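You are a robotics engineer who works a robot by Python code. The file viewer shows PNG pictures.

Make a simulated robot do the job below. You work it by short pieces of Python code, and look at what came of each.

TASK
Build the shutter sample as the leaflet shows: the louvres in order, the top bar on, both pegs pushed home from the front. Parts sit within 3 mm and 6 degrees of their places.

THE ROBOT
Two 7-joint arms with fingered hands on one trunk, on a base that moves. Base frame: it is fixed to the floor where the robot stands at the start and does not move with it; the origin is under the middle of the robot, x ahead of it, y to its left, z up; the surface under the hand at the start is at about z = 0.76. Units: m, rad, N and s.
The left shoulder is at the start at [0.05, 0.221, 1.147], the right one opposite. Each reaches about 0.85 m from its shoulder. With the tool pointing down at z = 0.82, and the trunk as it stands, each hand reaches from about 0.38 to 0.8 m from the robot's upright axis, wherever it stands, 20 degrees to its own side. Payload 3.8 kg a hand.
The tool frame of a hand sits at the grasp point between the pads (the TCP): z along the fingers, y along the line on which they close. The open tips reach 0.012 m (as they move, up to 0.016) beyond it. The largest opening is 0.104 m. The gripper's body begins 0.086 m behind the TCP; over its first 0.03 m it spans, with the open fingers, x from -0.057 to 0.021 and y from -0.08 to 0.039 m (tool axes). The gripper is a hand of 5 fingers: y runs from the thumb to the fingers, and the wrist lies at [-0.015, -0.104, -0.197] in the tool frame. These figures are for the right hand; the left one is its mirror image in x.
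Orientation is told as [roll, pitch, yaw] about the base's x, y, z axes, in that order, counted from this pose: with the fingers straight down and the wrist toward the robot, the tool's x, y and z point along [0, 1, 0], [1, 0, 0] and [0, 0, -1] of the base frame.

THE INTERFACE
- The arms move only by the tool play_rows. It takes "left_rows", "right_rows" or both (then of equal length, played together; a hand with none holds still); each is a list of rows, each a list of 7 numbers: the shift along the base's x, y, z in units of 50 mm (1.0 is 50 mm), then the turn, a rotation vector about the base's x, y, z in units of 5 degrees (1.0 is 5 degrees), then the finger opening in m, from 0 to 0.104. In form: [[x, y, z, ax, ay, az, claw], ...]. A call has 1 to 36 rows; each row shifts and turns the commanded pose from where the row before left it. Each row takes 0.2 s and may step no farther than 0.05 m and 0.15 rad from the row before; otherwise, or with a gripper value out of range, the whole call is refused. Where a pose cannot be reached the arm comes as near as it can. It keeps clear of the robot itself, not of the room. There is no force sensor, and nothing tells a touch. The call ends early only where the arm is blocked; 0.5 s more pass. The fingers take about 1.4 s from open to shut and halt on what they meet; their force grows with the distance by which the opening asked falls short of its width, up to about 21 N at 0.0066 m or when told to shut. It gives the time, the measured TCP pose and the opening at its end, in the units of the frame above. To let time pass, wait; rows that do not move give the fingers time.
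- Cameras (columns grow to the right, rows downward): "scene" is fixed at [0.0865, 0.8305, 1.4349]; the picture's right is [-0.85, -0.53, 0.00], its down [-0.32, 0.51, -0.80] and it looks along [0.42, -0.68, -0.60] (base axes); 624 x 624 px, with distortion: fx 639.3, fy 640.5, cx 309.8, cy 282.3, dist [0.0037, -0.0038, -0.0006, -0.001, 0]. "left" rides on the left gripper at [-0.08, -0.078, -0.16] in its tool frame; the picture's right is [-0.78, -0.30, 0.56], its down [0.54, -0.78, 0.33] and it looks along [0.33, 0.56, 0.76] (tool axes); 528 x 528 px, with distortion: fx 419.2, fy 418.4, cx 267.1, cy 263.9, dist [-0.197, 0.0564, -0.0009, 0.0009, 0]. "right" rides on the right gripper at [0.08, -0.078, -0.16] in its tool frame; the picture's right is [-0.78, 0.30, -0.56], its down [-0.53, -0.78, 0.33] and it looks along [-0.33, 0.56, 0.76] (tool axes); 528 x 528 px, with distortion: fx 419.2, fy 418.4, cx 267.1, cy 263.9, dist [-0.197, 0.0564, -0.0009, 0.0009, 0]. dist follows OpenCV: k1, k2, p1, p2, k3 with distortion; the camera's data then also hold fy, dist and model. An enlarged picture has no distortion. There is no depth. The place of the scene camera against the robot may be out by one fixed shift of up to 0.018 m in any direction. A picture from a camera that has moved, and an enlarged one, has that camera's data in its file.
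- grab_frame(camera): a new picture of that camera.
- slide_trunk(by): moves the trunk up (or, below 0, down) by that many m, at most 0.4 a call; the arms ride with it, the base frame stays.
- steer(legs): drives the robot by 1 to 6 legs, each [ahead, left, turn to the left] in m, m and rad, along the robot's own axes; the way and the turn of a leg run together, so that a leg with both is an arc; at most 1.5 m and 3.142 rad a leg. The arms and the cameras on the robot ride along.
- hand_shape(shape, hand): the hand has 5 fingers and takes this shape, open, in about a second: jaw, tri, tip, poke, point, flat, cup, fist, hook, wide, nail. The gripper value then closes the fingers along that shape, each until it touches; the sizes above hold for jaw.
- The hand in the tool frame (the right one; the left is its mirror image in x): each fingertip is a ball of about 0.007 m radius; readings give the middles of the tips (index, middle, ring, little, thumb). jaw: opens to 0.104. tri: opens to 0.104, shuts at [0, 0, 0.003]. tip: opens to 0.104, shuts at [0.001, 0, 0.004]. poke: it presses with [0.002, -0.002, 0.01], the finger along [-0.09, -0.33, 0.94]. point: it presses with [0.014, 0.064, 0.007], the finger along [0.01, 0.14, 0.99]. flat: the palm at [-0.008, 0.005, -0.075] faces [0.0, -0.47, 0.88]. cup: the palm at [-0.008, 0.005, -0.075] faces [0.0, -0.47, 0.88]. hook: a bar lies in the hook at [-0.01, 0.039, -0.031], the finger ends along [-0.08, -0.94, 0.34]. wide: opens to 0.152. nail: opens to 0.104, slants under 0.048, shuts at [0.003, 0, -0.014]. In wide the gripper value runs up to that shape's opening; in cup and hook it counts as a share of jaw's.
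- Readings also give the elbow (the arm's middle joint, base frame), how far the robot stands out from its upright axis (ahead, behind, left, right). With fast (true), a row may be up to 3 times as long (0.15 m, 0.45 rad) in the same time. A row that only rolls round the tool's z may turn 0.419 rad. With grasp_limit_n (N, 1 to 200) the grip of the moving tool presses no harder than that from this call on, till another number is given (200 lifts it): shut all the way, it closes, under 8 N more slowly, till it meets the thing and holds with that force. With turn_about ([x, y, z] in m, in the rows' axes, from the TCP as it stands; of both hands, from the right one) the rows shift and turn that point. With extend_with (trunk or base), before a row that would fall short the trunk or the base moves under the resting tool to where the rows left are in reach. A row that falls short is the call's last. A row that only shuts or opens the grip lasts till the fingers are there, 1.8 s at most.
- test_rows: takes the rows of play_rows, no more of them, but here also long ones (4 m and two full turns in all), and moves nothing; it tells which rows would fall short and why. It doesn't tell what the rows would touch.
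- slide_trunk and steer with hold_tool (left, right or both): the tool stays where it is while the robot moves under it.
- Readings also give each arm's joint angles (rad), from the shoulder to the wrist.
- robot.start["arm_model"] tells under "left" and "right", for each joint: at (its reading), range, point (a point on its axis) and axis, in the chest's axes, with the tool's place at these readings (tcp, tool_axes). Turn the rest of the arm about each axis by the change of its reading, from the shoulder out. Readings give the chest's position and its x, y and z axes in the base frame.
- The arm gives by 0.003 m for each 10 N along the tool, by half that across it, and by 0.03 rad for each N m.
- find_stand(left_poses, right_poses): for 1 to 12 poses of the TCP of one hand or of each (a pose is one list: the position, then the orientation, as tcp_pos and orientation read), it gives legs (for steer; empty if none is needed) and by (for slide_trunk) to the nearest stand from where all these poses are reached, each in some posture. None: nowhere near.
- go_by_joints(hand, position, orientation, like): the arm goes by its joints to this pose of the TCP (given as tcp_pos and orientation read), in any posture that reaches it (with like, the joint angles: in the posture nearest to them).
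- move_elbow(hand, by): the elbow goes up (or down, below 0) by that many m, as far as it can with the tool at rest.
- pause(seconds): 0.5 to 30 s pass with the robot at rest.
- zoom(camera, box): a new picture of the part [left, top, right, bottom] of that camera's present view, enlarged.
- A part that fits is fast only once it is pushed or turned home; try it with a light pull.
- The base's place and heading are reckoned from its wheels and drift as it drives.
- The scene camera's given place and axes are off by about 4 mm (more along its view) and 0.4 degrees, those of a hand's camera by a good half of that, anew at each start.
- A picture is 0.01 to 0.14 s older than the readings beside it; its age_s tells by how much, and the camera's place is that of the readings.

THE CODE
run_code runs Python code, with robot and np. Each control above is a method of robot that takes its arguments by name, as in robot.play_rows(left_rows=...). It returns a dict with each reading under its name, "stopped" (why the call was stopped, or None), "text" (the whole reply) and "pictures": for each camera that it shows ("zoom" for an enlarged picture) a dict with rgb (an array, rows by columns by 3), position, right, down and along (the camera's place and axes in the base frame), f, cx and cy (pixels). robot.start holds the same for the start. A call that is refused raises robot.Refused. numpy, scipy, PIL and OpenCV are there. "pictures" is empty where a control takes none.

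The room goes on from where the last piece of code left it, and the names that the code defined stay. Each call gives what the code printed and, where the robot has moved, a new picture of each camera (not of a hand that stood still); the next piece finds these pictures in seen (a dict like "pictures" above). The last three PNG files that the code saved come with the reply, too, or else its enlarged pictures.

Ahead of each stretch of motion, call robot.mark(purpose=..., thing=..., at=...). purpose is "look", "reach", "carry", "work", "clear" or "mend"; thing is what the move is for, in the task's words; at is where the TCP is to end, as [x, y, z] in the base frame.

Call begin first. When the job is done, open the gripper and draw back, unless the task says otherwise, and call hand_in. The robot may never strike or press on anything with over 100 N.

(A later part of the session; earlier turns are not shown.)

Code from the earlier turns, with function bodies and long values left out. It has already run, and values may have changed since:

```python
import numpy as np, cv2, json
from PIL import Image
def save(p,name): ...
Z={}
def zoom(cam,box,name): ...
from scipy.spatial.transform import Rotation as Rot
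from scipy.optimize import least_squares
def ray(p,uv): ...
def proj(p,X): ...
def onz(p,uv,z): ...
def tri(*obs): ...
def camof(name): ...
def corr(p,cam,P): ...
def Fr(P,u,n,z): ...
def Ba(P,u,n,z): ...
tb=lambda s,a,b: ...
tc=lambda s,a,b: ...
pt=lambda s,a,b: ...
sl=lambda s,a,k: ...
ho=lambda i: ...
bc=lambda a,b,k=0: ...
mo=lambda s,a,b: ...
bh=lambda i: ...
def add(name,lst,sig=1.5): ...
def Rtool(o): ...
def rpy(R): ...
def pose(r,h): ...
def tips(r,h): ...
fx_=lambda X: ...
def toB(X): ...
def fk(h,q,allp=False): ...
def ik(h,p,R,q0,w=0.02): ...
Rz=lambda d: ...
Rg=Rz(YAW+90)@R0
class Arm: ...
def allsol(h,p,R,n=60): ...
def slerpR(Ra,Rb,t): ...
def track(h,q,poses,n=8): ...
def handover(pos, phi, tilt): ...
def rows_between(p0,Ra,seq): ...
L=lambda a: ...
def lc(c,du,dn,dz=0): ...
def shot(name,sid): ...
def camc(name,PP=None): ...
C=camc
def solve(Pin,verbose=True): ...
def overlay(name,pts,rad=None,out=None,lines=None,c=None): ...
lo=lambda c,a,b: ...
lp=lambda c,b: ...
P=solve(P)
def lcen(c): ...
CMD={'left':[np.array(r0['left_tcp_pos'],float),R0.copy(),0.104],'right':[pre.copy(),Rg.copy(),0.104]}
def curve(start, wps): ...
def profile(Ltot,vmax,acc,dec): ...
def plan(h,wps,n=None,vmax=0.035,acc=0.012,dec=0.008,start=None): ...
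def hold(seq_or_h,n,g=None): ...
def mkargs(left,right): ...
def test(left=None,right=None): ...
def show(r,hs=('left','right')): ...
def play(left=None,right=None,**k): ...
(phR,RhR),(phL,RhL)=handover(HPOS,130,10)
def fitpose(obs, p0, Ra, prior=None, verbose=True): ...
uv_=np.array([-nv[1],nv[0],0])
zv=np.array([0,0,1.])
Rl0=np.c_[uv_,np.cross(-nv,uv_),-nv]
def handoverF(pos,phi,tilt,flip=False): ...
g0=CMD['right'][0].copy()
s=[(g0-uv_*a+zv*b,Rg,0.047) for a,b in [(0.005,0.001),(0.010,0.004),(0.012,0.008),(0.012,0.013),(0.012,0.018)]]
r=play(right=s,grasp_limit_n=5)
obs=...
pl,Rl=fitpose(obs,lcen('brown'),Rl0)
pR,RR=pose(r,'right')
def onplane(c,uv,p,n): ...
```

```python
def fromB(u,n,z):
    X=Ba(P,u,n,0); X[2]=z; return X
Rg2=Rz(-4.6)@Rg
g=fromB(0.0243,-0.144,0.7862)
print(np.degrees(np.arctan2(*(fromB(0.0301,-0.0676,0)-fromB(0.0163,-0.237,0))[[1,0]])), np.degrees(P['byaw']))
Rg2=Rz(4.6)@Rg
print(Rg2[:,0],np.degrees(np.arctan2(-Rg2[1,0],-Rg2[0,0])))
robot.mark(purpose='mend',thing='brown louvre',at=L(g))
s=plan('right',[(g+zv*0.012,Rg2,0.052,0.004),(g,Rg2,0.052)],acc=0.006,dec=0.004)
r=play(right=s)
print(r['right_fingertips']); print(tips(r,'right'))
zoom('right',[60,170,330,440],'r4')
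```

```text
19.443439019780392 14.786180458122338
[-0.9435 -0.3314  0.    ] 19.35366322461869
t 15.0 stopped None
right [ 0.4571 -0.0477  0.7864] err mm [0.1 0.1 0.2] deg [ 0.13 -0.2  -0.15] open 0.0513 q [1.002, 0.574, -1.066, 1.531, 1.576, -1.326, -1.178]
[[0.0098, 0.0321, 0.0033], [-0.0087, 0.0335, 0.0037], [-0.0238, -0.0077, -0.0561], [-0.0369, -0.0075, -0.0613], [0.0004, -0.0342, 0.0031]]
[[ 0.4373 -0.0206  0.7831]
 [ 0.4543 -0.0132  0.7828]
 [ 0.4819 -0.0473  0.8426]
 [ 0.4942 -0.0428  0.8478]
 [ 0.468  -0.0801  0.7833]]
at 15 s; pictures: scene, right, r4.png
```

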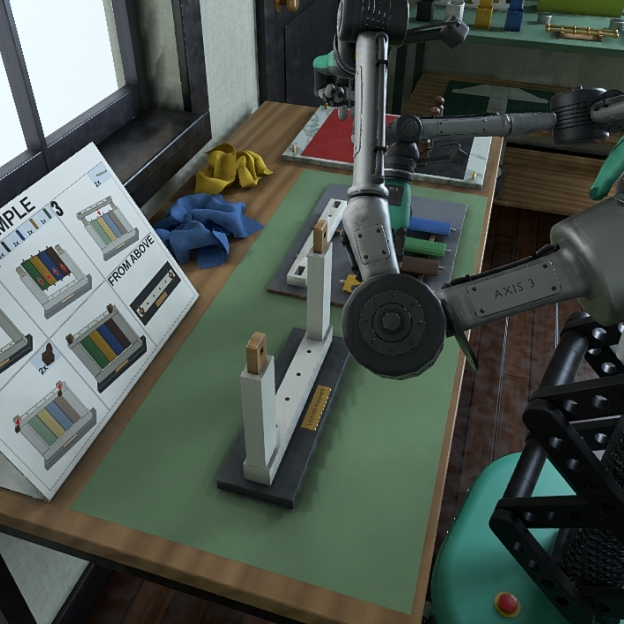

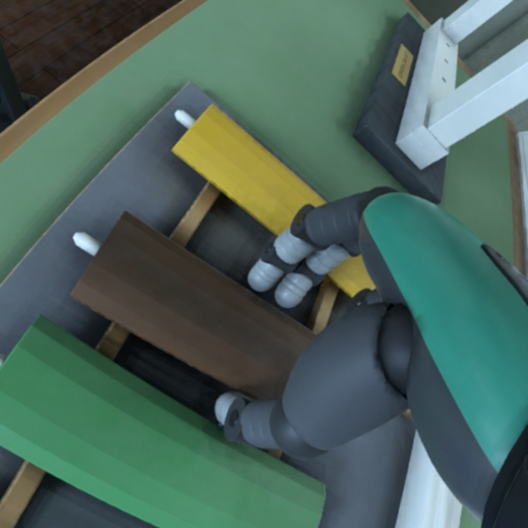

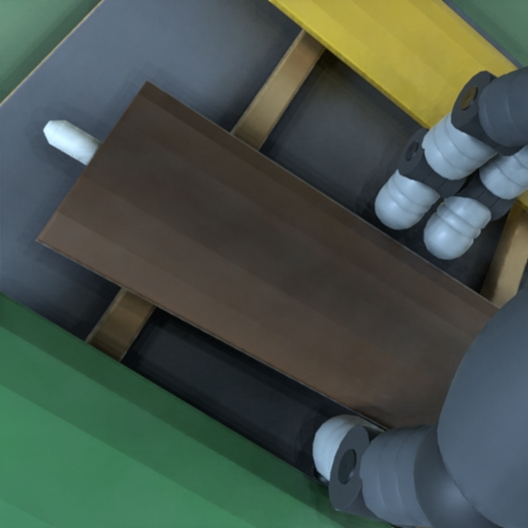

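```python
r=play(right=hold('right',1,0.040),grasp_limit_n=4)
print(r['right_fingertips']); print(tips(r,'right'))
zoom('right',[60,170,330,440],'r4b')
zoom('scene',[370,215,474,319],'s4')
```

```text
t 16.2 stopped None
right [ 0.4572 -0.0476  0.786 ] err mm [ 0.2  0.2 -0.2] deg [ 0.04 -0.29 -0.32] open 0.043 q [1.0, 0.574, -1.066, 1.529, 1.576, -1.325, -1.178]
[[0.0094, 0.0288, 0.004], [-0.009, 0.0294, 0.0035], [-0.0251, -0.0071, -0.0602], [-0.0367, -0.0073, -0.0648], [0.0002, -0.0292, 0.0034]]
[[ 0.4389 -0.0234  0.7819]
 [ 0.4561 -0.0169  0.7825]
 [ 0.4829 -0.0462  0.8463]
 [ 0.4939 -0.0426  0.851 ]
 [ 0.4666 -0.0753  0.7826]]
at 16 s; pictures: scene, right, r4b.png, s4.png
```

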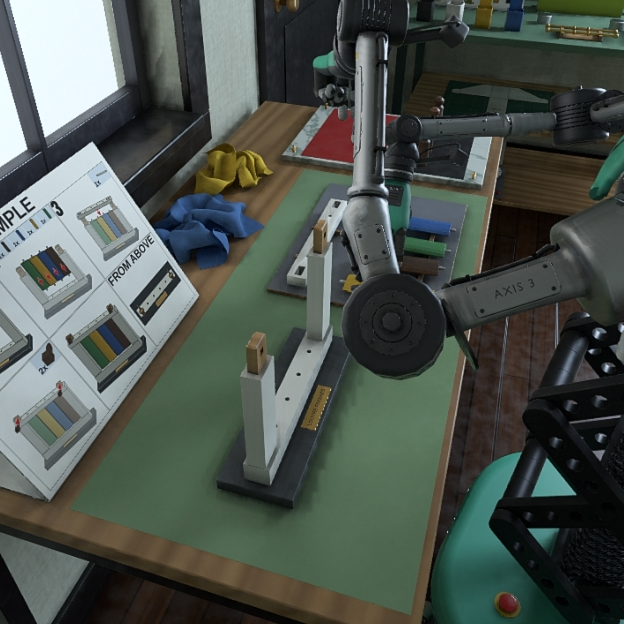

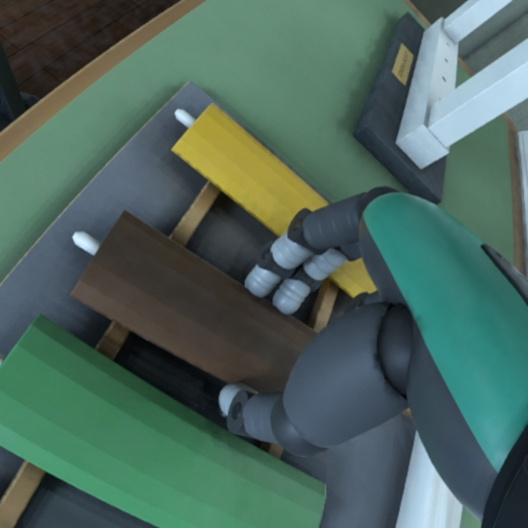

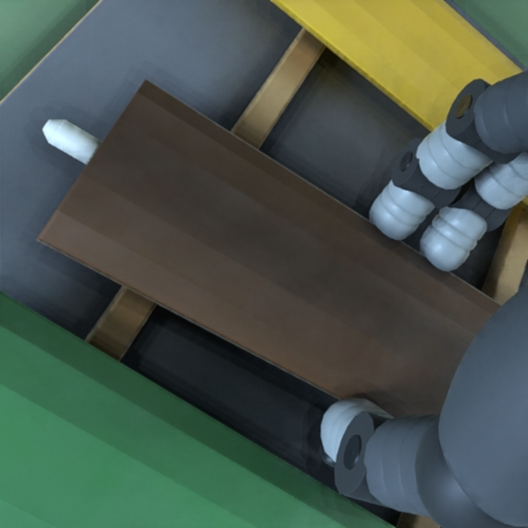

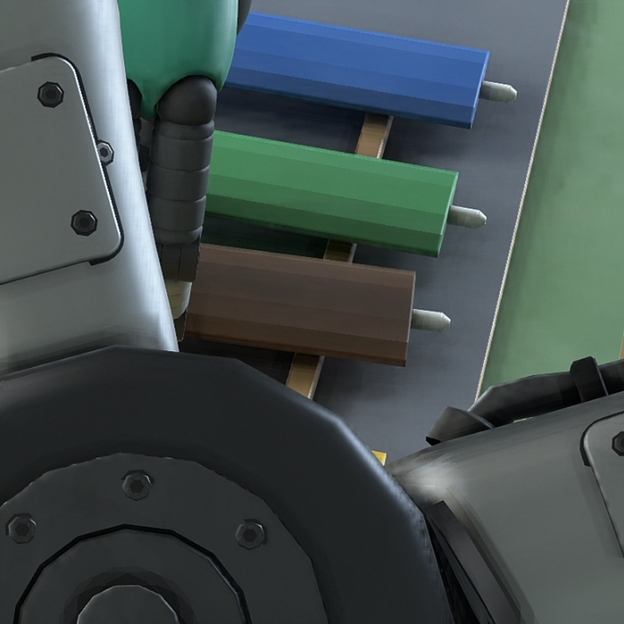

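```python
robot.mark(purpose='carry',thing='brown louvre',at=L(phR))
s=plan('right',[(CMD['right'][0]+zv*0.02,Rg2,0.040)],acc=0.005,dec=0.008)
r=play(right=s)
print(r['right_fingertips'])
zoom('right',[60,170,330,440],'r4c')
zoom('scene',[370,205,474,309],'s4')
zoom('left',[420,290,528,398],'l4')
```

```text
t 17.5 stopped None
right [ 0.4568 -0.0466  0.8062] err mm [-0.2  1.2  0. ] deg [ 0.04 -0.11 -0.09] open 0.0395 q [1.023, 0.583, -1.049, 1.56, 1.588, -1.354, -1.145]
[[0.0091, 0.0279, 0.0046], [-0.0093, 0.0273, 0.0037], [-0.024, -0.0084, -0.058], [-0.0364, -0.0091, -0.0642], [0.0002, -0.0278, 0.0034]]
at 18 s; pictures: scene, right, r4c.png, s4.png, l4.png
```

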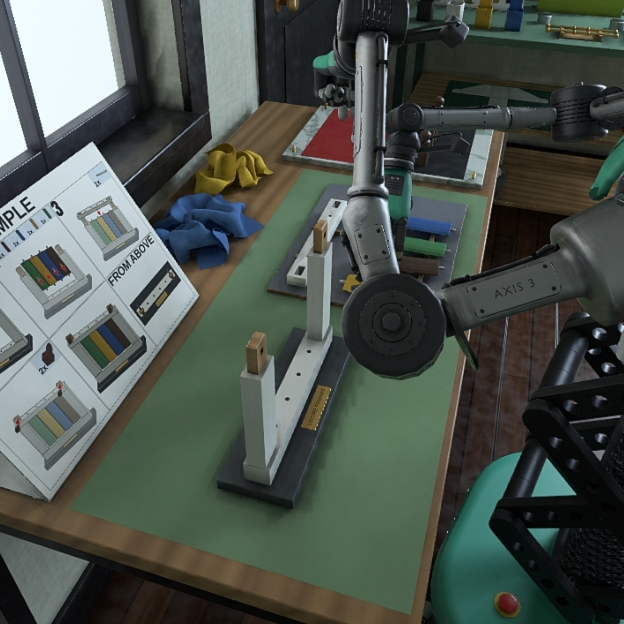

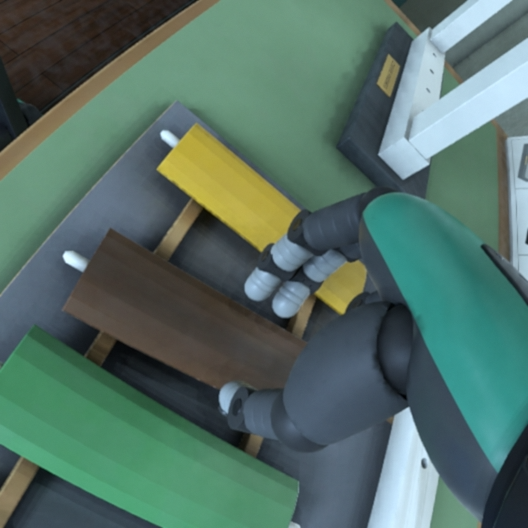

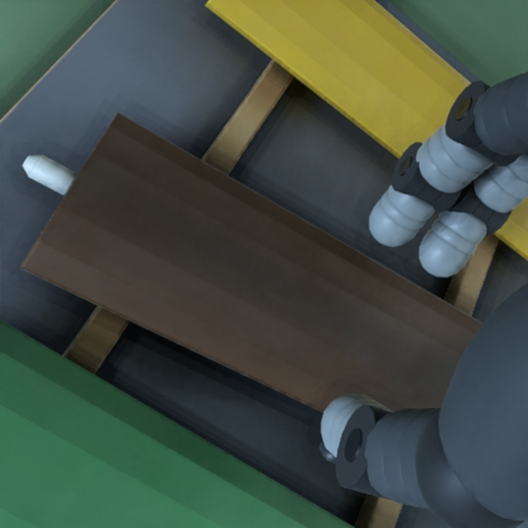

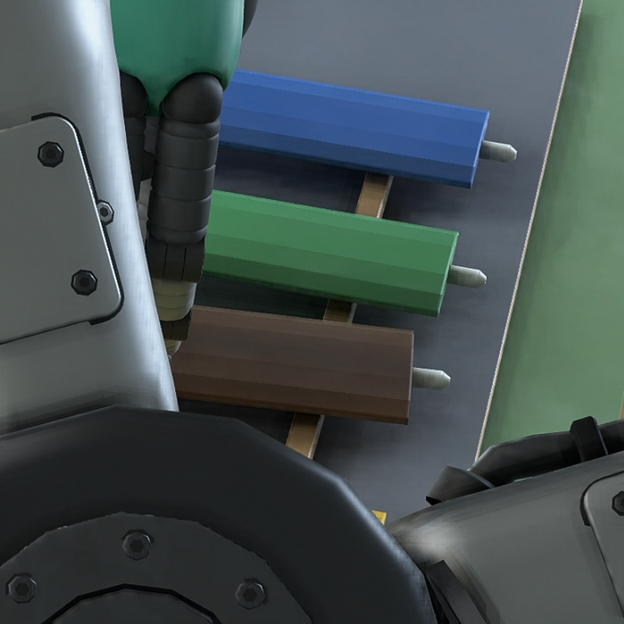

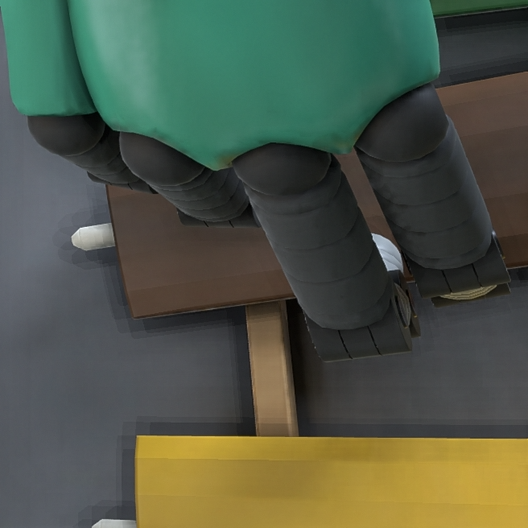

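```python
rC=r
zoom('scene',[385,240,437,292],'s7')
zoom('right',[230,250,330,350],'r7')
zoom('right',[190,360,290,460],'r8')
overlay('s7',tips(r,'right'),rad=0.007)
overlay('r7',tips(r,'right'),rad=0.007)
overlay('r8',tips(r,'right'),rad=0.008)
```

```text
at 18 s; pictures: s7_o.png, r7_o.png, r8_o.png
```

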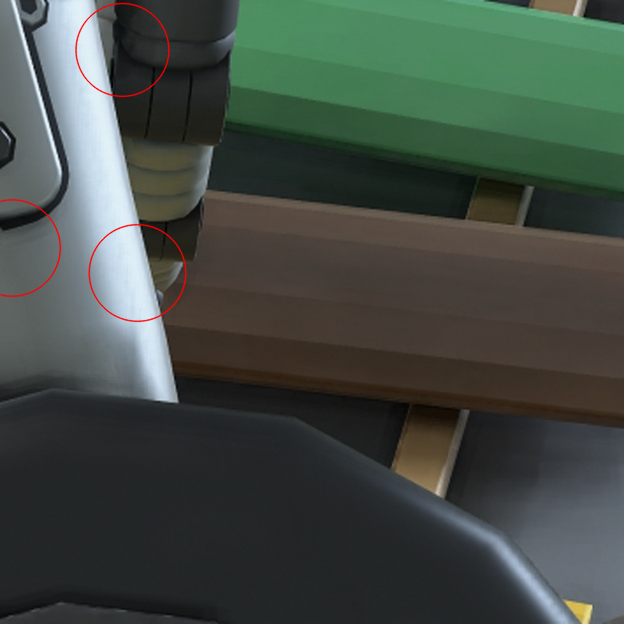

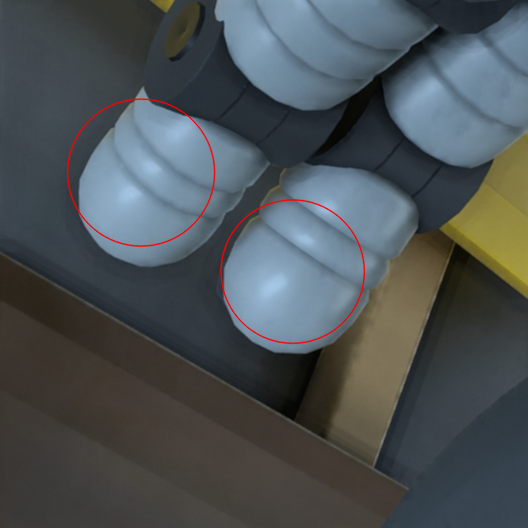

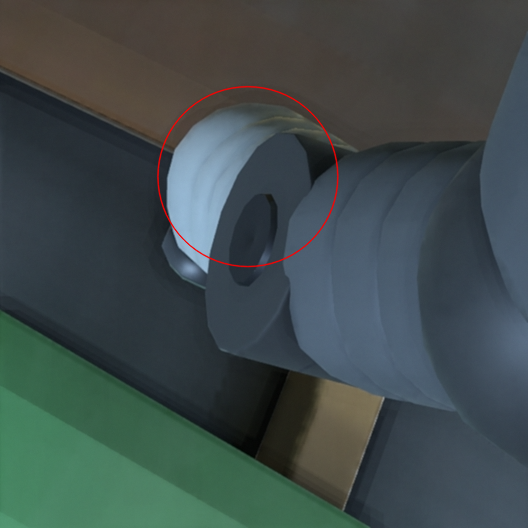

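```python
im=Z['r4b']['rgb'].astype(np.uint8)
a=cv2.resize(im[160:310,350:500],(750,750),interpolation=cv2.INTER_CUBIC); b=cv2.resize(im[350:500,280:430],(750,750),interpolation=cv2.INTER_CUBIC)
g_=lambda x:(255*(x/255.)**0.6).astype(np.uint8)
Image.fromarray(g_(np.hstack([a,b]))).save('a.png')
zoom('left',[425,325,475,375],'l5')
zoom('right',[50,215,140,325],'r9')
Image.fromarray(g_(np.hstack([Z['l5']['rgb'],cv2.resize(Z['r9']['rgb'],(432,528))]))).save('b.png')
zoom('scene',[425,215,465,255],'s8')
```

```text
at 18 s; pictures: r9.png, b.png, s8.png
```

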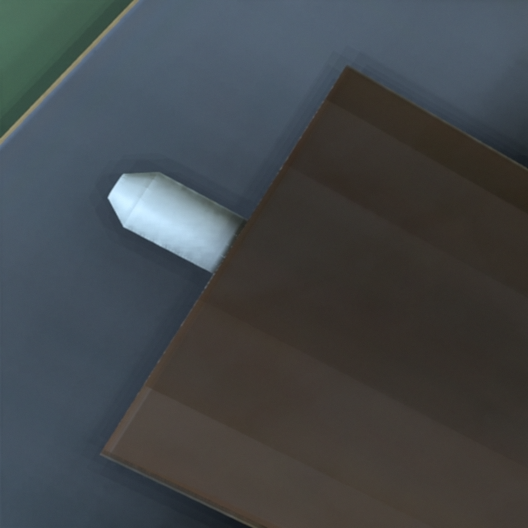

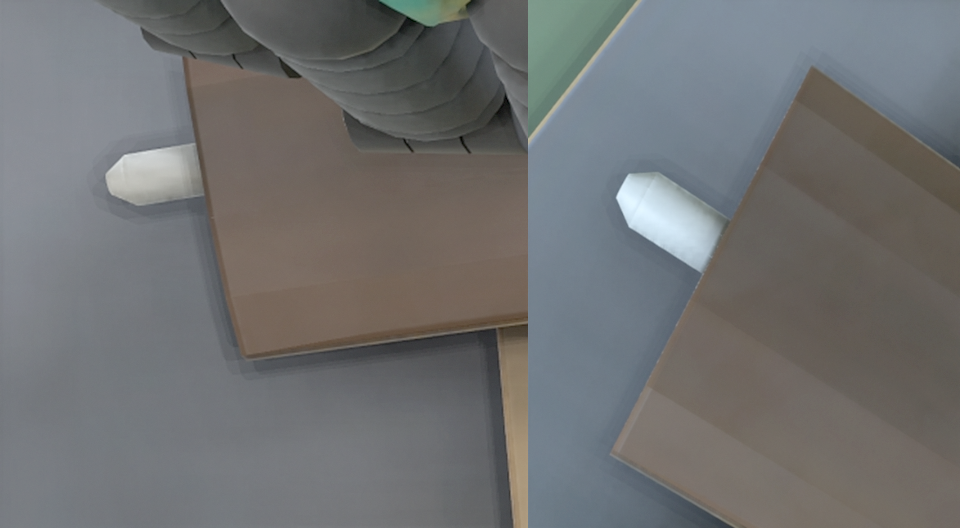

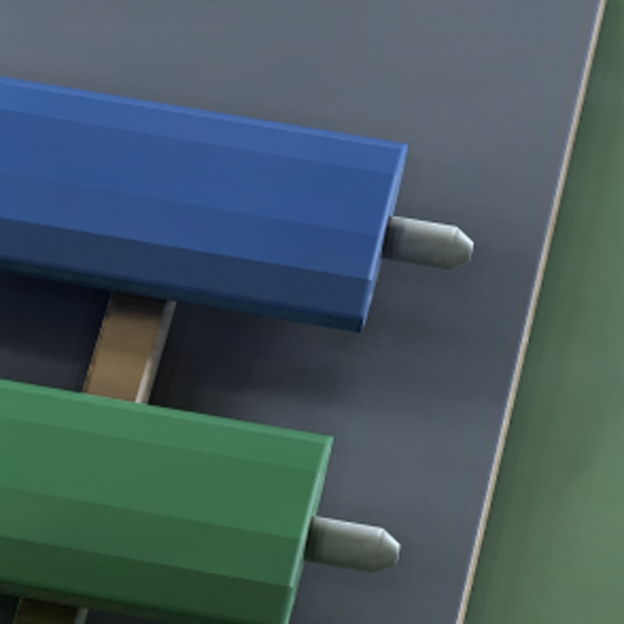

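View /workdir/runs/start0/a.png

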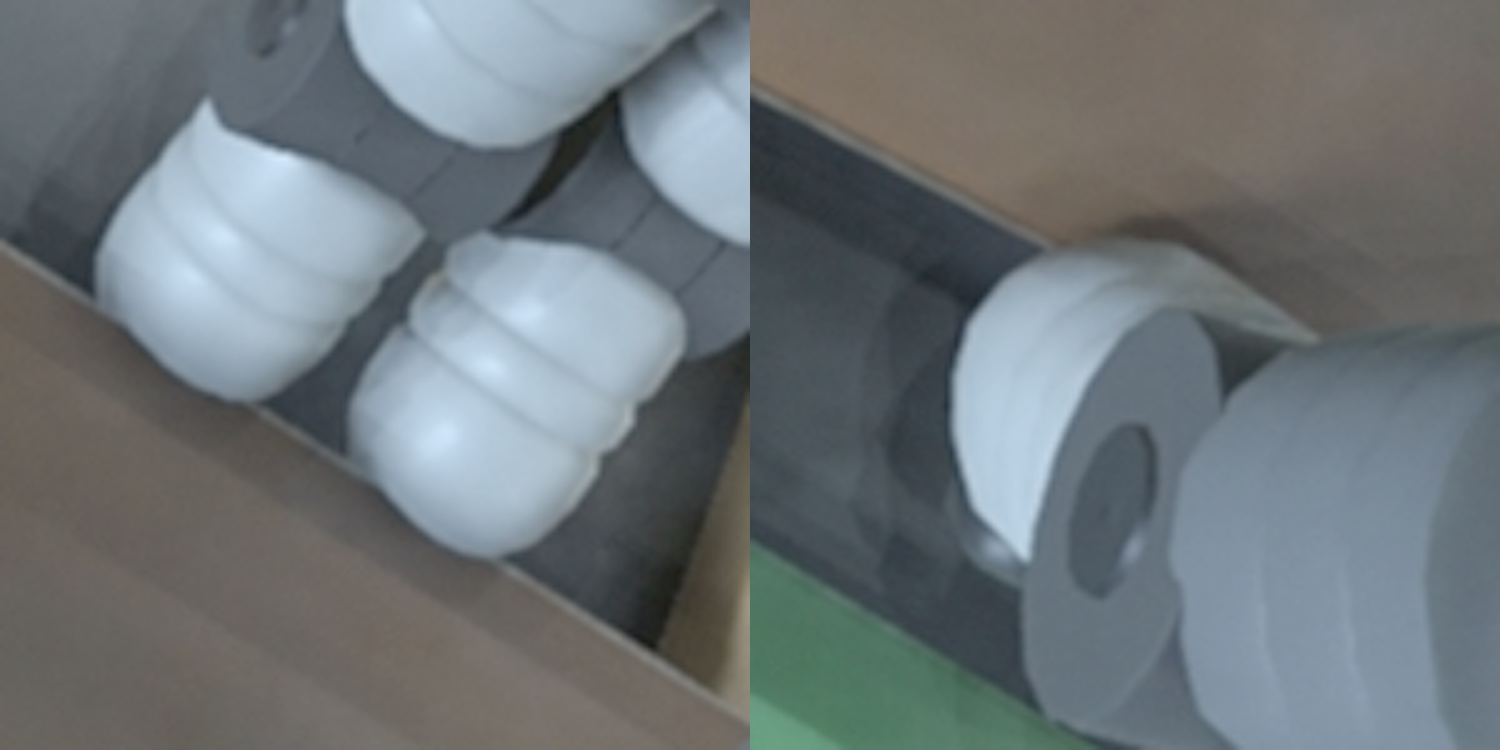

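```python
for n,uv in [('r4c',(119,113)),('r4c',(23,267)),('r4c',(26,164)),('s4',(408,422)),('s4',(414,331)),('s4',(450,379)),('l4',(71,239)),('l4',(134,318)),('l4',(136,436)),('r4c',(206,5))]:
    print(n,uv,toB(onz(C(n),uv,0.7825)).round(1))
```

```text
r4c (119, 113) [  39.9 -227.1  782.5]
r4c (23, 267) [  -5.7 -221.8  782.5]
r4c (26, 164) [  14.8 -235.6  782.5]
s4 (408, 422) [  40.6 -228.2  782.5]
s4 (414, 331) [  -6.1 -223.2  782.5]
s4 (450, 379) [  15.3 -236.9  782.5]
l4 (71, 239) [ 35.4 -67.9 782.5]
l4 (134, 318) [ 57.3 -82.6 782.5]
l4 (136, 436) [ 86.8 -81.5 782.5]
r4c (206, 5) [  85.1 -227.7  782.5]
at 18 s; pictures: none, as the robot has not moved
```

```python
Rg2=Rz(6.5)@Rg
g=fromB(0.0252,-0.150,0.7832)
robot.mark(purpose='mend',thing='brown louvre',at=L(g))
s=plan('right',[(g+zv*0.016,Rg2,0.052,0.004),(g,Rg2,0.052)],acc=0.005,dec=0.004)
r=play(right=s)
print(r['right_fingertips']); print(tips(r,'right'))
zoom('right',[190,230,350,390],'r4')
r=play(right=hold('right',1,0.030),grasp_limit_n=5)
print(r['right_fingertips']); print(tips(r,'right'))
zoom('right',[60,170,330,440],'r4b')
zoom('right',[230,250,330,350],'r7')
zoom('right',[190,360,290,460],'r8')
```

```text
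t 19.1 stopped None
right [ 0.4506 -0.0461  0.7828] err mm [-0.4  2.4 -0.4] deg [ 0.06 -0.16 -0.21] open 0.0507 q [0.99, 0.576, -1.065, 1.539, 1.576, -1.339, -1.203]
[[0.0091, 0.0336, 0.0037], [-0.0093, 0.0334, 0.0042], [-0.0251, -0.007, -0.0555], [-0.0353, -0.0083, -0.0622], [0.0008, -0.0339, 0.0034]]
[[ 0.4301 -0.018   0.7791]
 [ 0.4473 -0.0116  0.7786]
 [ 0.4764 -0.0437  0.8384]
 [ 0.4864 -0.0412  0.8451]
 [ 0.462  -0.078   0.7794]]
t 20.0 stopped None
right [ 0.4506 -0.0463  0.7829] err mm [-0.4  2.2 -0.3] deg [ 0.06 -0.16 -0.21] open 0.0413 q [0.99, 0.576, -1.065, 1.539, 1.576, -1.34, -1.203]
[[0.0084, 0.029, 0.0038], [-0.0081, 0.0298, 0.004], [-0.0241, -0.0087, -0.0581], [-0.0354, -0.0077, -0.0638], [-0.0008, -0.0294, 0.0035]]
[[ 0.4324 -0.0222  0.7791]
 [ 0.4475 -0.0156  0.7789]
 [ 0.4761 -0.0458  0.8411]
 [ 0.4862 -0.0408  0.8468]
 [ 0.4619 -0.0734  0.7794]]
at 20 s; pictures: scene, right, r4b.png, r7.png, r8.png
```

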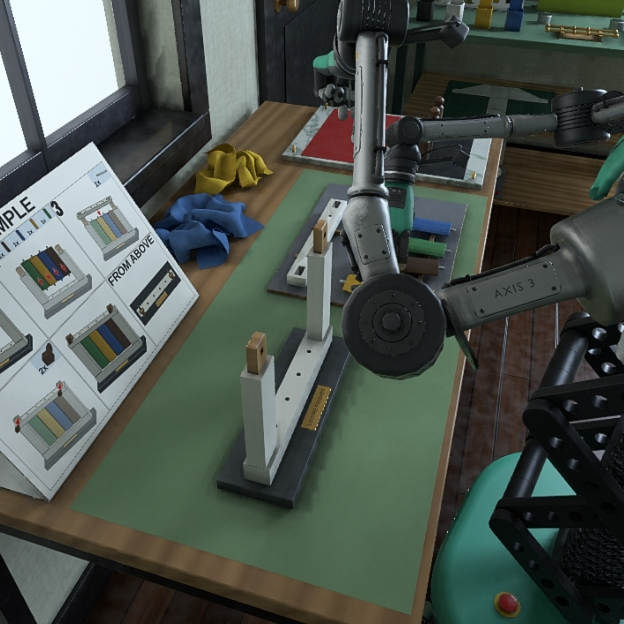

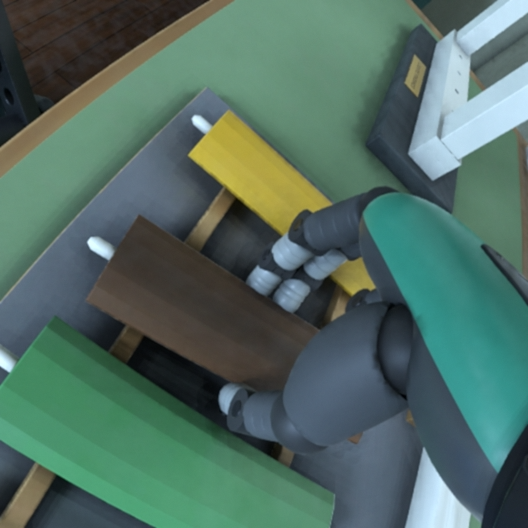

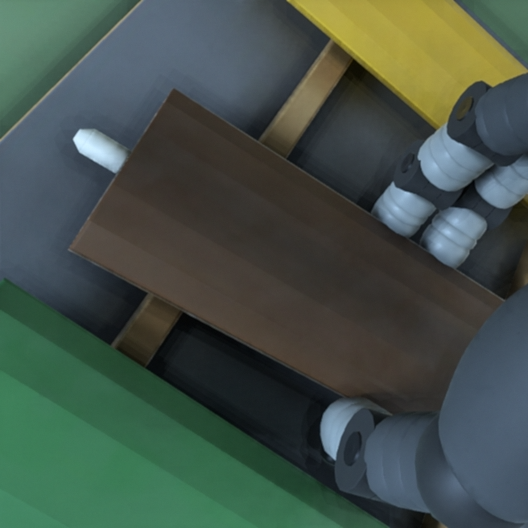

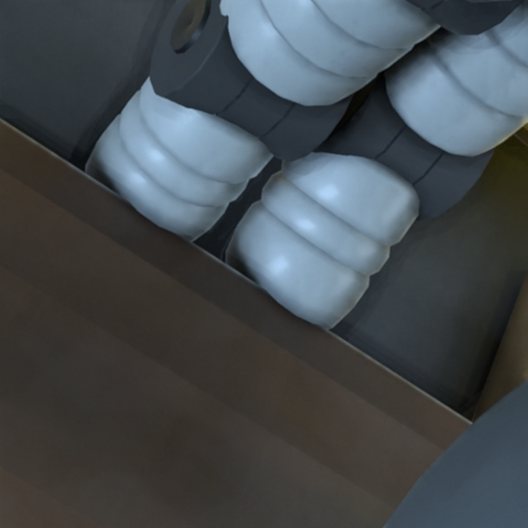

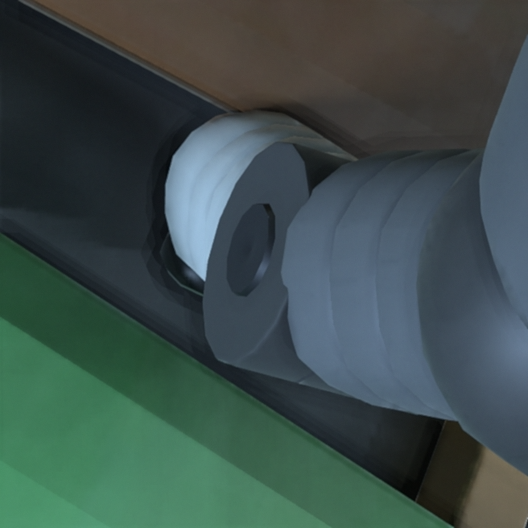

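```python
robot.mark(purpose='carry',thing='brown louvre',at=L(phR))
s=plan('right',[(CMD['right'][0]+zv*0.02,Rg2,0.030)],acc=0.005,dec=0.008)
r=play(right=s)
print(r['right_fingertips'])
zoom('right',[60,170,330,440],'r4c')
zoom('right',[230,250,330,350],'r7')
zoom('scene',[370,205,474,309],'s4')
```

```text
t 21.2 stopped None
right [ 0.4509 -0.0481  0.803 ] err mm [-0.1  0.4 -0.2] deg [ 0.1  -0.27 -0.21] open 0.0411 q [1.012, 0.585, -1.047, 1.569, 1.59, -1.368, -1.169]
[[0.0089, 0.0268, 0.0042], [-0.0081, 0.0287, 0.0037], [-0.0252, -0.0052, -0.0643], [-0.0354, -0.0061, -0.0681], [0.0, -0.0297, 0.0026]]
at 21 s; pictures: scene, right, r4c.png, r7.png, s4.png
```

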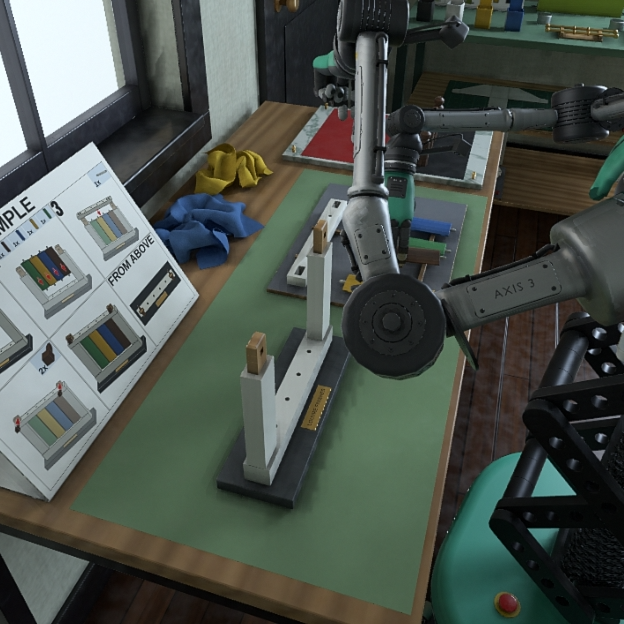

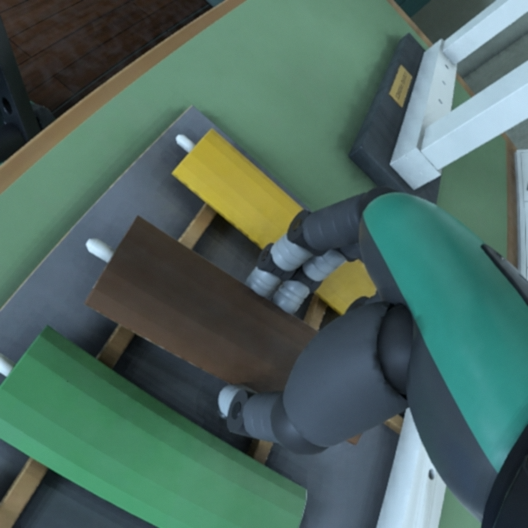

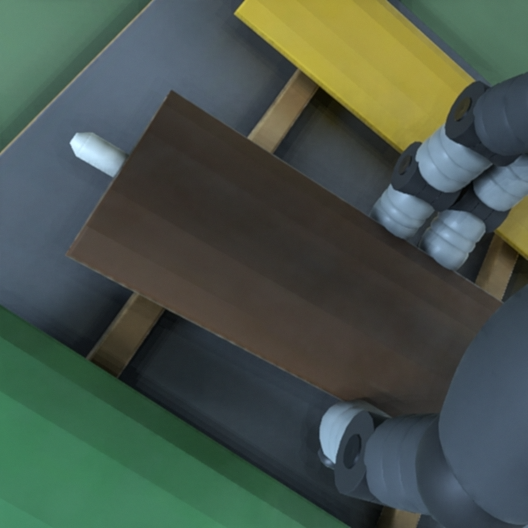

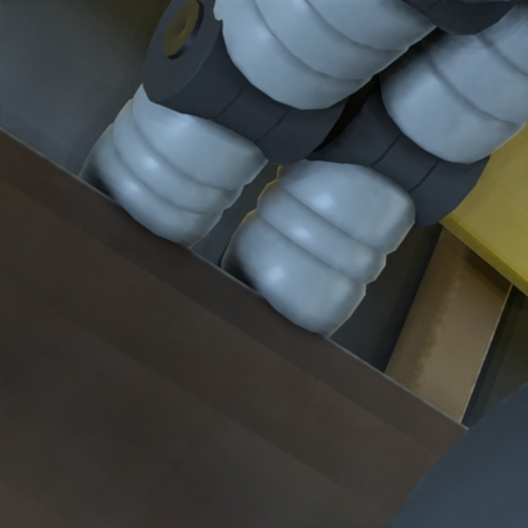

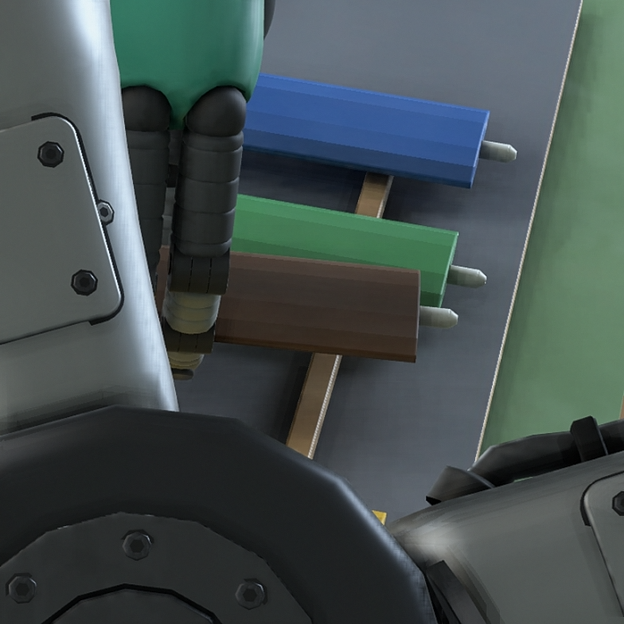

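```python
p0=CMD['right'][0]
s=plan('right',[(p0+zv*0.07+(phR-p0)*[0.15,0.15,0],slerpR(Rg2,RhR,0.22),0.030,0.08),(phR,RhR,0.030)],vmax=0.03,acc=0.007,dec=0.007)
for p,R,g in s: print((p-R[:,0]*0.086).round(3),(p+R[:,0]*0.086).round(3))
test(right=s)
r=play(right=s)
print(r['right_fingertips'])
```

```text
[ 0.532 -0.017  0.805] [ 0.371 -0.078  0.807]
[ 0.533 -0.018  0.81 ] [ 0.371 -0.075  0.816]
[ 0.535 -0.018  0.817] [ 0.371 -0.069  0.831]
[ 0.537 -0.018  0.826] [ 0.373 -0.061  0.851]
[ 0.539 -0.017  0.835] [ 0.375 -0.052  0.873]
[ 0.541 -0.016  0.841] [ 0.379 -0.041  0.892]
[ 0.542 -0.015  0.844] [ 0.383 -0.031  0.909]
[ 0.542 -0.012  0.846] [ 0.389 -0.021  0.923]
[ 0.542 -0.009  0.845] [ 0.395 -0.01   0.935]
[ 0.541 -0.005  0.844] [0.403 0.    0.946]
[ 0.539 -0.001  0.843] [0.411 0.01  0.957]
[0.537 0.004 0.843] [0.419 0.02  0.967]
[0.534 0.009 0.843] [0.429 0.029 0.977]
[0.531 0.014 0.844] [0.438 0.037 0.987]
[0.527 0.02  0.845] [0.449 0.045 0.996]
[0.523 0.027 0.847] [0.459 0.053 1.004]
[0.518 0.034 0.849] [0.47  0.06  1.012]
[0.515 0.04  0.851] [0.479 0.065 1.018]
[0.512 0.045 0.854] [0.485 0.069 1.022]
[0.51  0.048 0.855] [0.489 0.071 1.024]
[0.51  0.049 0.855] [0.49  0.071 1.025]
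{'right': 21} every row is in reach
right fingertips at the last pose, as now bent (base frame): [[0.517, 0.082, 0.948], [0.52, 0.08, 0.932], [0.539, 0.005, 0.927], [0.543, -0.001, 0.917], [0.475, 0.043, 0.94]]
t 25.9 stopped None
right [0.5013 0.0592 0.9403] err mm [ 1.3 -0.8  0.3] deg [ 0.03  0.03 -0.24] open 0.0411 q [0.902, 0.405, -0.819, 1.283, 2.152, -1.066, 0.044]
[[0.0089, 0.0268, 0.0042], [-0.009, 0.0278, 0.0039], [-0.0252, -0.0052, -0.0643], [-0.0354, -0.0061, -0.0681], [0.0, -0.0297, 0.0026]]
at 26 s; pictures: scene, right
```

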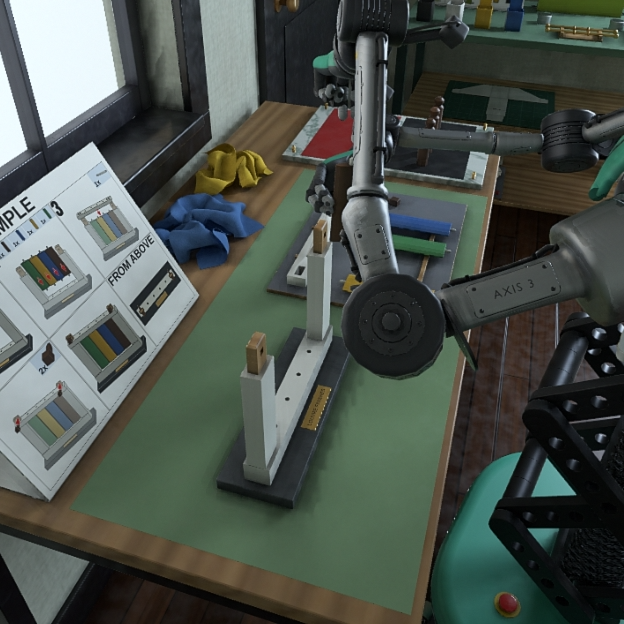

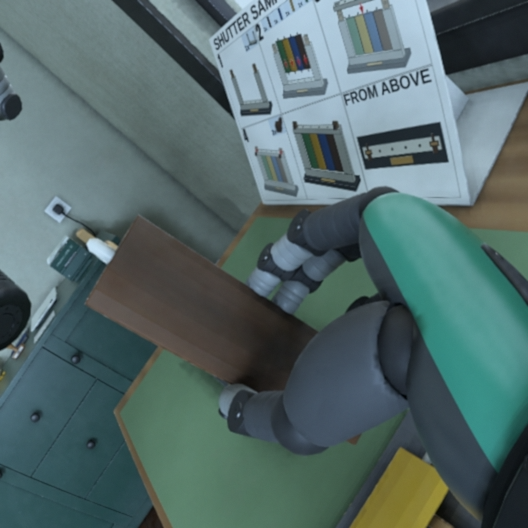

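```python
rH=r
zoom('right',[200,0,470,220],'r_leaf')
zoom('right',[60,170,400,470],'hr')
zoom('left',[290,220,528,458],'hl')
```

```text
at 26 s; pictures: r_leaf.png, hr.png, hl.png
```

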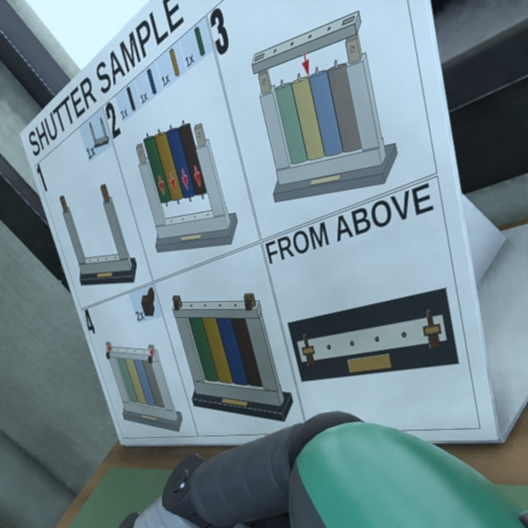

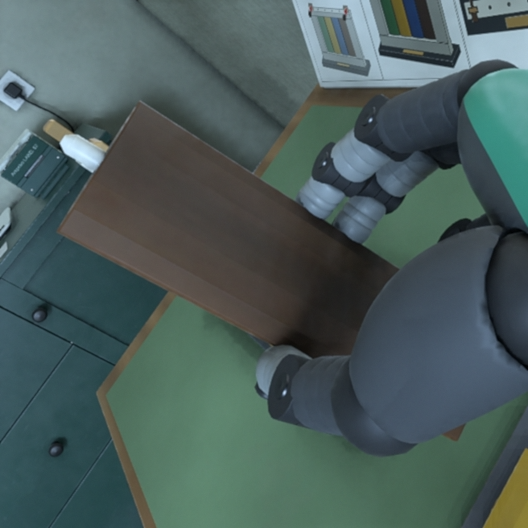

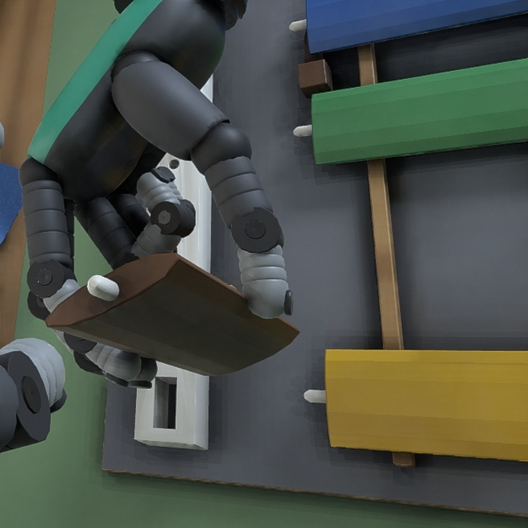

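```python
TOPF,TOPT,TIP,BOTF,BOTT,BTIP=(0.023,0,0.074),(-0.023,0,0.074),(0,0,0.086),(0.023,0,-0.074),(-0.023,0,-0.074),(0,0,-0.086)
pR,RR=pose(rH,'right'); Rnom=np.c_[RR[:,1],RR[:,2],RR[:,0]]
oR=[('hr',TOPF,(140,100)),('hr',TOPT,(58,232)),('hr',TIP,(62,141)),('hr',BOTT,(457,441))]
oL=[('hl',TOPF,(46,323)),('hl',TOPT,(180,257)),('hl',TIP,(93,284)),('hl',BOTT,(299,332)),('hl',BOTF,(211,376))]
for o in (oR,oL,oR+oL):
    pl,Rl=fitpose(o,pR,Rnom)
    print('in right tool',(RR.T@(pl-pR)*1000).round(1),np.degrees(Rot.from_matrix(Rnom.T@Rl).as_rotvec()).round(1),'top',pl+Rl[:,2]*0.058)
print(phL)
```

```text
Traceback (most recent call last):
  File "code41", line 7, in <module>
    pl,Rl=fitpose(o,pR,Rnom)
          ~~~~~~~^^^^^^^^^^^
  File "code26", line 4, in fitpose
    cams={n:camc(n) for n,_,_ in obs}
            ~~~~^^^
  File "code21", line 11, in camc
    PP=PP or P; c=_corr(Z[name],camof(name),PP)
                                ~~~~~^^^^^^
  File "code9", line 2, in camof
    def camof(name): return {'s':'scene','l':'left','r':'right'}[name[0]]
                            ~~~~~~~~~~~~~~~~~~~~~~~~~~~~~~~~~~~~^^^^^^^^^
KeyError: 'h'
at 26 s; pictures: none, as the robot has not moved
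```

```python
Z['r_h']=Z['hr'];Z['l_h']=Z['hl']
oR=[('r_h',)+o[1:] for o in oR]; oL=[('l_h',)+o[1:] for o in oL]
for o in (oR,oL,oR+oL):
    pl,Rl=fitpose(o,pR,Rnom)
    print('in right tool',(RR.T@(pl-pR)*1000).round(1),np.degrees(Rot.from_matrix(Rnom.T@Rl).as_rotvec()).round(1),'top',pl+Rl[:,2]*0.058)
print(phL)
```

```text
res [ 0.9  1.4 -0.9  0.6  0.  -1.5  0.1 -0.5]
in right tool [-1.3 -2.4  2.6] [-0.3 -0.8 -4.2] top [0.4908 0.0669 0.9956]
res [ 1.9  1.  -2.1 -0.4  0.4 -0.4  3.7  0.1 -4.1 -0.3]
in right tool [-2.9 -3.1  4.3] [ 2.1 -0.3 -0.4] top [0.4912 0.066  0.9942]
res [ 0.3  4.   0.9  0.3  1.1 -1.5 -4.9  1.8  1.4  1.4 -1.9 -1.2  0.5 -0.4  0.8 -1.2 -6.9 -0.9]
in right tool [-1.5 -3.   4.2] [ 1.7 -0.7 -0. ] top [0.4907 0.0662 0.9955]
[0.4935 0.0677 0.9971]
at 26 s; pictures: none, as the robot has not moved
```

```python
def leftgrip(pl,Rl,lean=0,depth=0.016):
    RL=np.c_[np.cross(-Rl[:,1],-Rl[:,2]),-Rl[:,1],-Rl[:,2]]
    RL=RL@Rot.from_euler('y',lean,degrees=True).as_matrix()
    return pl+Rl[:,2]*(0.074-depth),RL
gL,RgL=leftgrip(pl,Rl)
robot.mark(purpose='carry',thing='brown louvre',at=L(gL))
s=plan('left',[(gL+Rl[:,2]*0.04,RgL,0.035,0.02),(gL,RgL,0.026)],dec=0.006)
r=play(left=s+hold(s,1,0.0),grasp_limit_n=7)
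print(r['left_fingertips'],r['right_fingertips'],r['right_opening'])
zoom('left',[200,180,480,460],'l_h2')
zoom('right',[0,100,370,470],'r_h2')
```

```text
t 29.0 stopped None
left [0.4908 0.0662 0.9958] err mm [0.1 0.  0.3] deg [-0.26 -0.06  0.28] open 0.0036 q [0.977, 0.709, -0.635, 2.068, 1.124, -1.353, 0.103]
[[-0.0092, 0.008, 0.0051], [0.0075, 0.0109, 0.0031], [0.0246, -0.0072, -0.0565], [0.0368, -0.0087, -0.0619], [-0.0004, -0.0131, 0.0031]] [[0.0092, 0.0239, 0.0034], [-0.0087, 0.0224, 0.0026], [-0.0252, -0.0052, -0.0643], [-0.0354, -0.0061, -0.0681], [-0.0008, -0.0234, 0.0033]] 0.0345
at 29 s; pictures: scene, right, left, l_h2.png, r_h2.png
```

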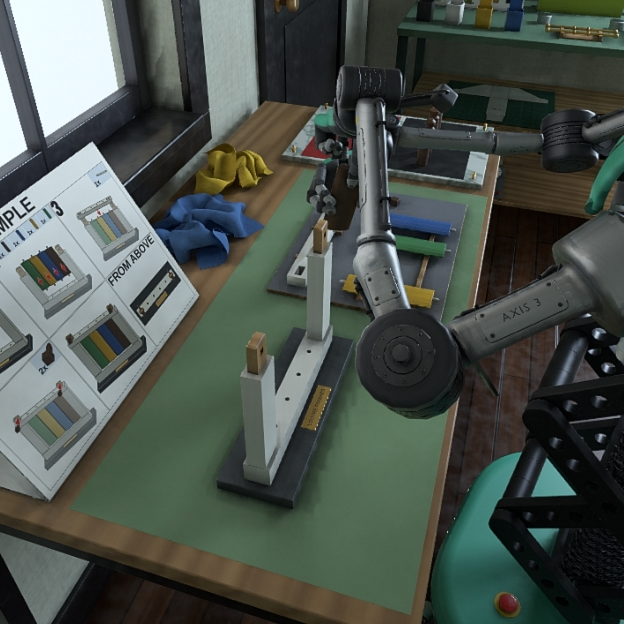

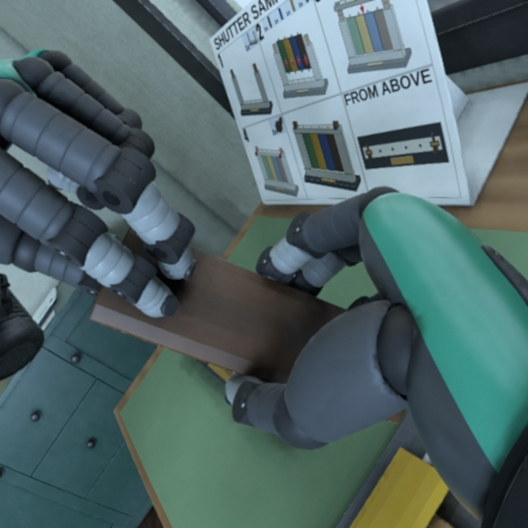

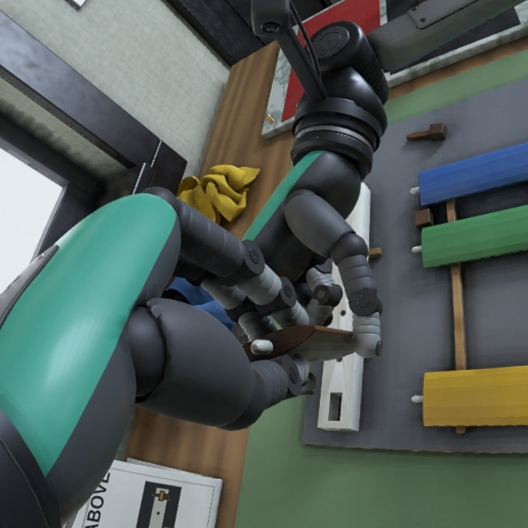

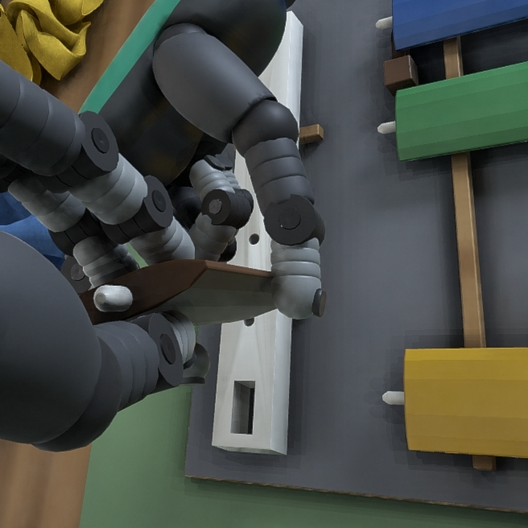

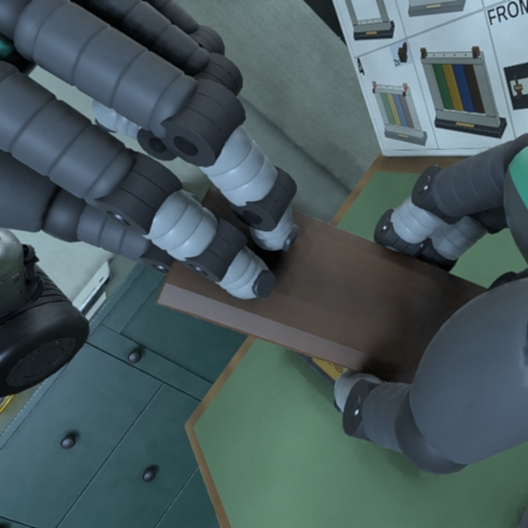

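```python
def fitpose(obs,p0,Ra,prior=None,verbose=True):
    cams={o[0]:camc(o[0]) for o in obs}
    def f(x):
        R=Rot.from_rotvec(x[3:]).as_matrix()@Ra; p=p0+x[:3]; r=[]
        for n,m,uv in obs:
            m=np.array(m,float); q=proj(cams[n],p+m@R.T)
            if m.ndim==1: r+=list(q[0]-uv)
            else:
                d=q[1]-q[0]; d/=np.linalg.norm(d); e=np.array(uv)-q[0]; r.append(d[0]*e[1]-d[1]*e[0])
        return np.array(r) if prior is None else np.r_[r,x/np.array(prior)]
    s=least_squares(f,np.zeros(6),x_scale=[.001]*3+[.01]*3)
    if verbose: print('res',s.fun.round(1))
    return p0+s.x[:3],Rot.from_rotvec(s.x[3:]).as_matrix()@Ra
EF=(TOPF,BOTF);ET=(TOPT,BOTT)
zoom('left',[235,295,385,405],'l_h3')
zoom('scene',[295,140,385,250],'s_h3')
o=[('r_h2',TOPT,(158,303)),('r_h2',ET,(300,353)),('r_h2',EF,(310,215)),('r_h2',EF,(480,282)),('l_h2',TOPT,(207,262)),('l_h2',TIP,(103,299)),('l_h2',ET,(270,273))]
pl2,Rl2=fitpose(o,pl,Rl)
pL,RL=pose(r,'left'); pR,RR=pose(r,'right')
def inhand(pl,Rl,p,R):
    Rn=np.c_[R[:,0],-R[:,1],-R[:,2]]
    if Rn[:,0]@Rl[:,0]<0: Rn=np.c_[-R[:,0],R[:,1],-R[:,2]]
    print('top',(R.T@(pl+Rl[:,2]*0.074-p)*1000).round(1),'pin tip',(R.T@(pl-Rl[:,2]*0.086-p)*1000).round(1),'rot(tool axes)',np.degrees(R.T@Rot.from_matrix(Rl@Rn.T).as_rotvec()).round(1))
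inhand(pl2,Rl2,pL,RL)
print('right tips in louvre',((tips(r,'right')-pl2)@Rl2*1000).round(1)); print('left tips in louvre',((tips(r,'left')-pl2)@Rl2*1000).round(1))
```

```text
res [-0.3 -0.6  2.6 -0.7 -1.1  1.2  1.  -0.1 -0.9  0.7]
top [ -2.   -6.  -13.4] pin tip [ 12.5  33.3 141. ] rot(tool axes) [-13.9   6.    6.2]
right tips in louvre [[ 22.   11.9  10.8]
 [ 18.4  14.6  -6.6]
 [ -4.8 -50.1 -34.5]
 [ -6.6 -51.8 -45.1]
 [-26.    8.4   5.8]]
left tips in louvre [[ -8.  -10.   53.3]
 [  9.  -11.3  53.1]
 [ 31.2  -5.8 113.5]
 [ 43.7  -4.2 118. ]
 [ -1.   10.9  59.7]]
at 29 s; pictures: l_h3.png, s_h3.png
```

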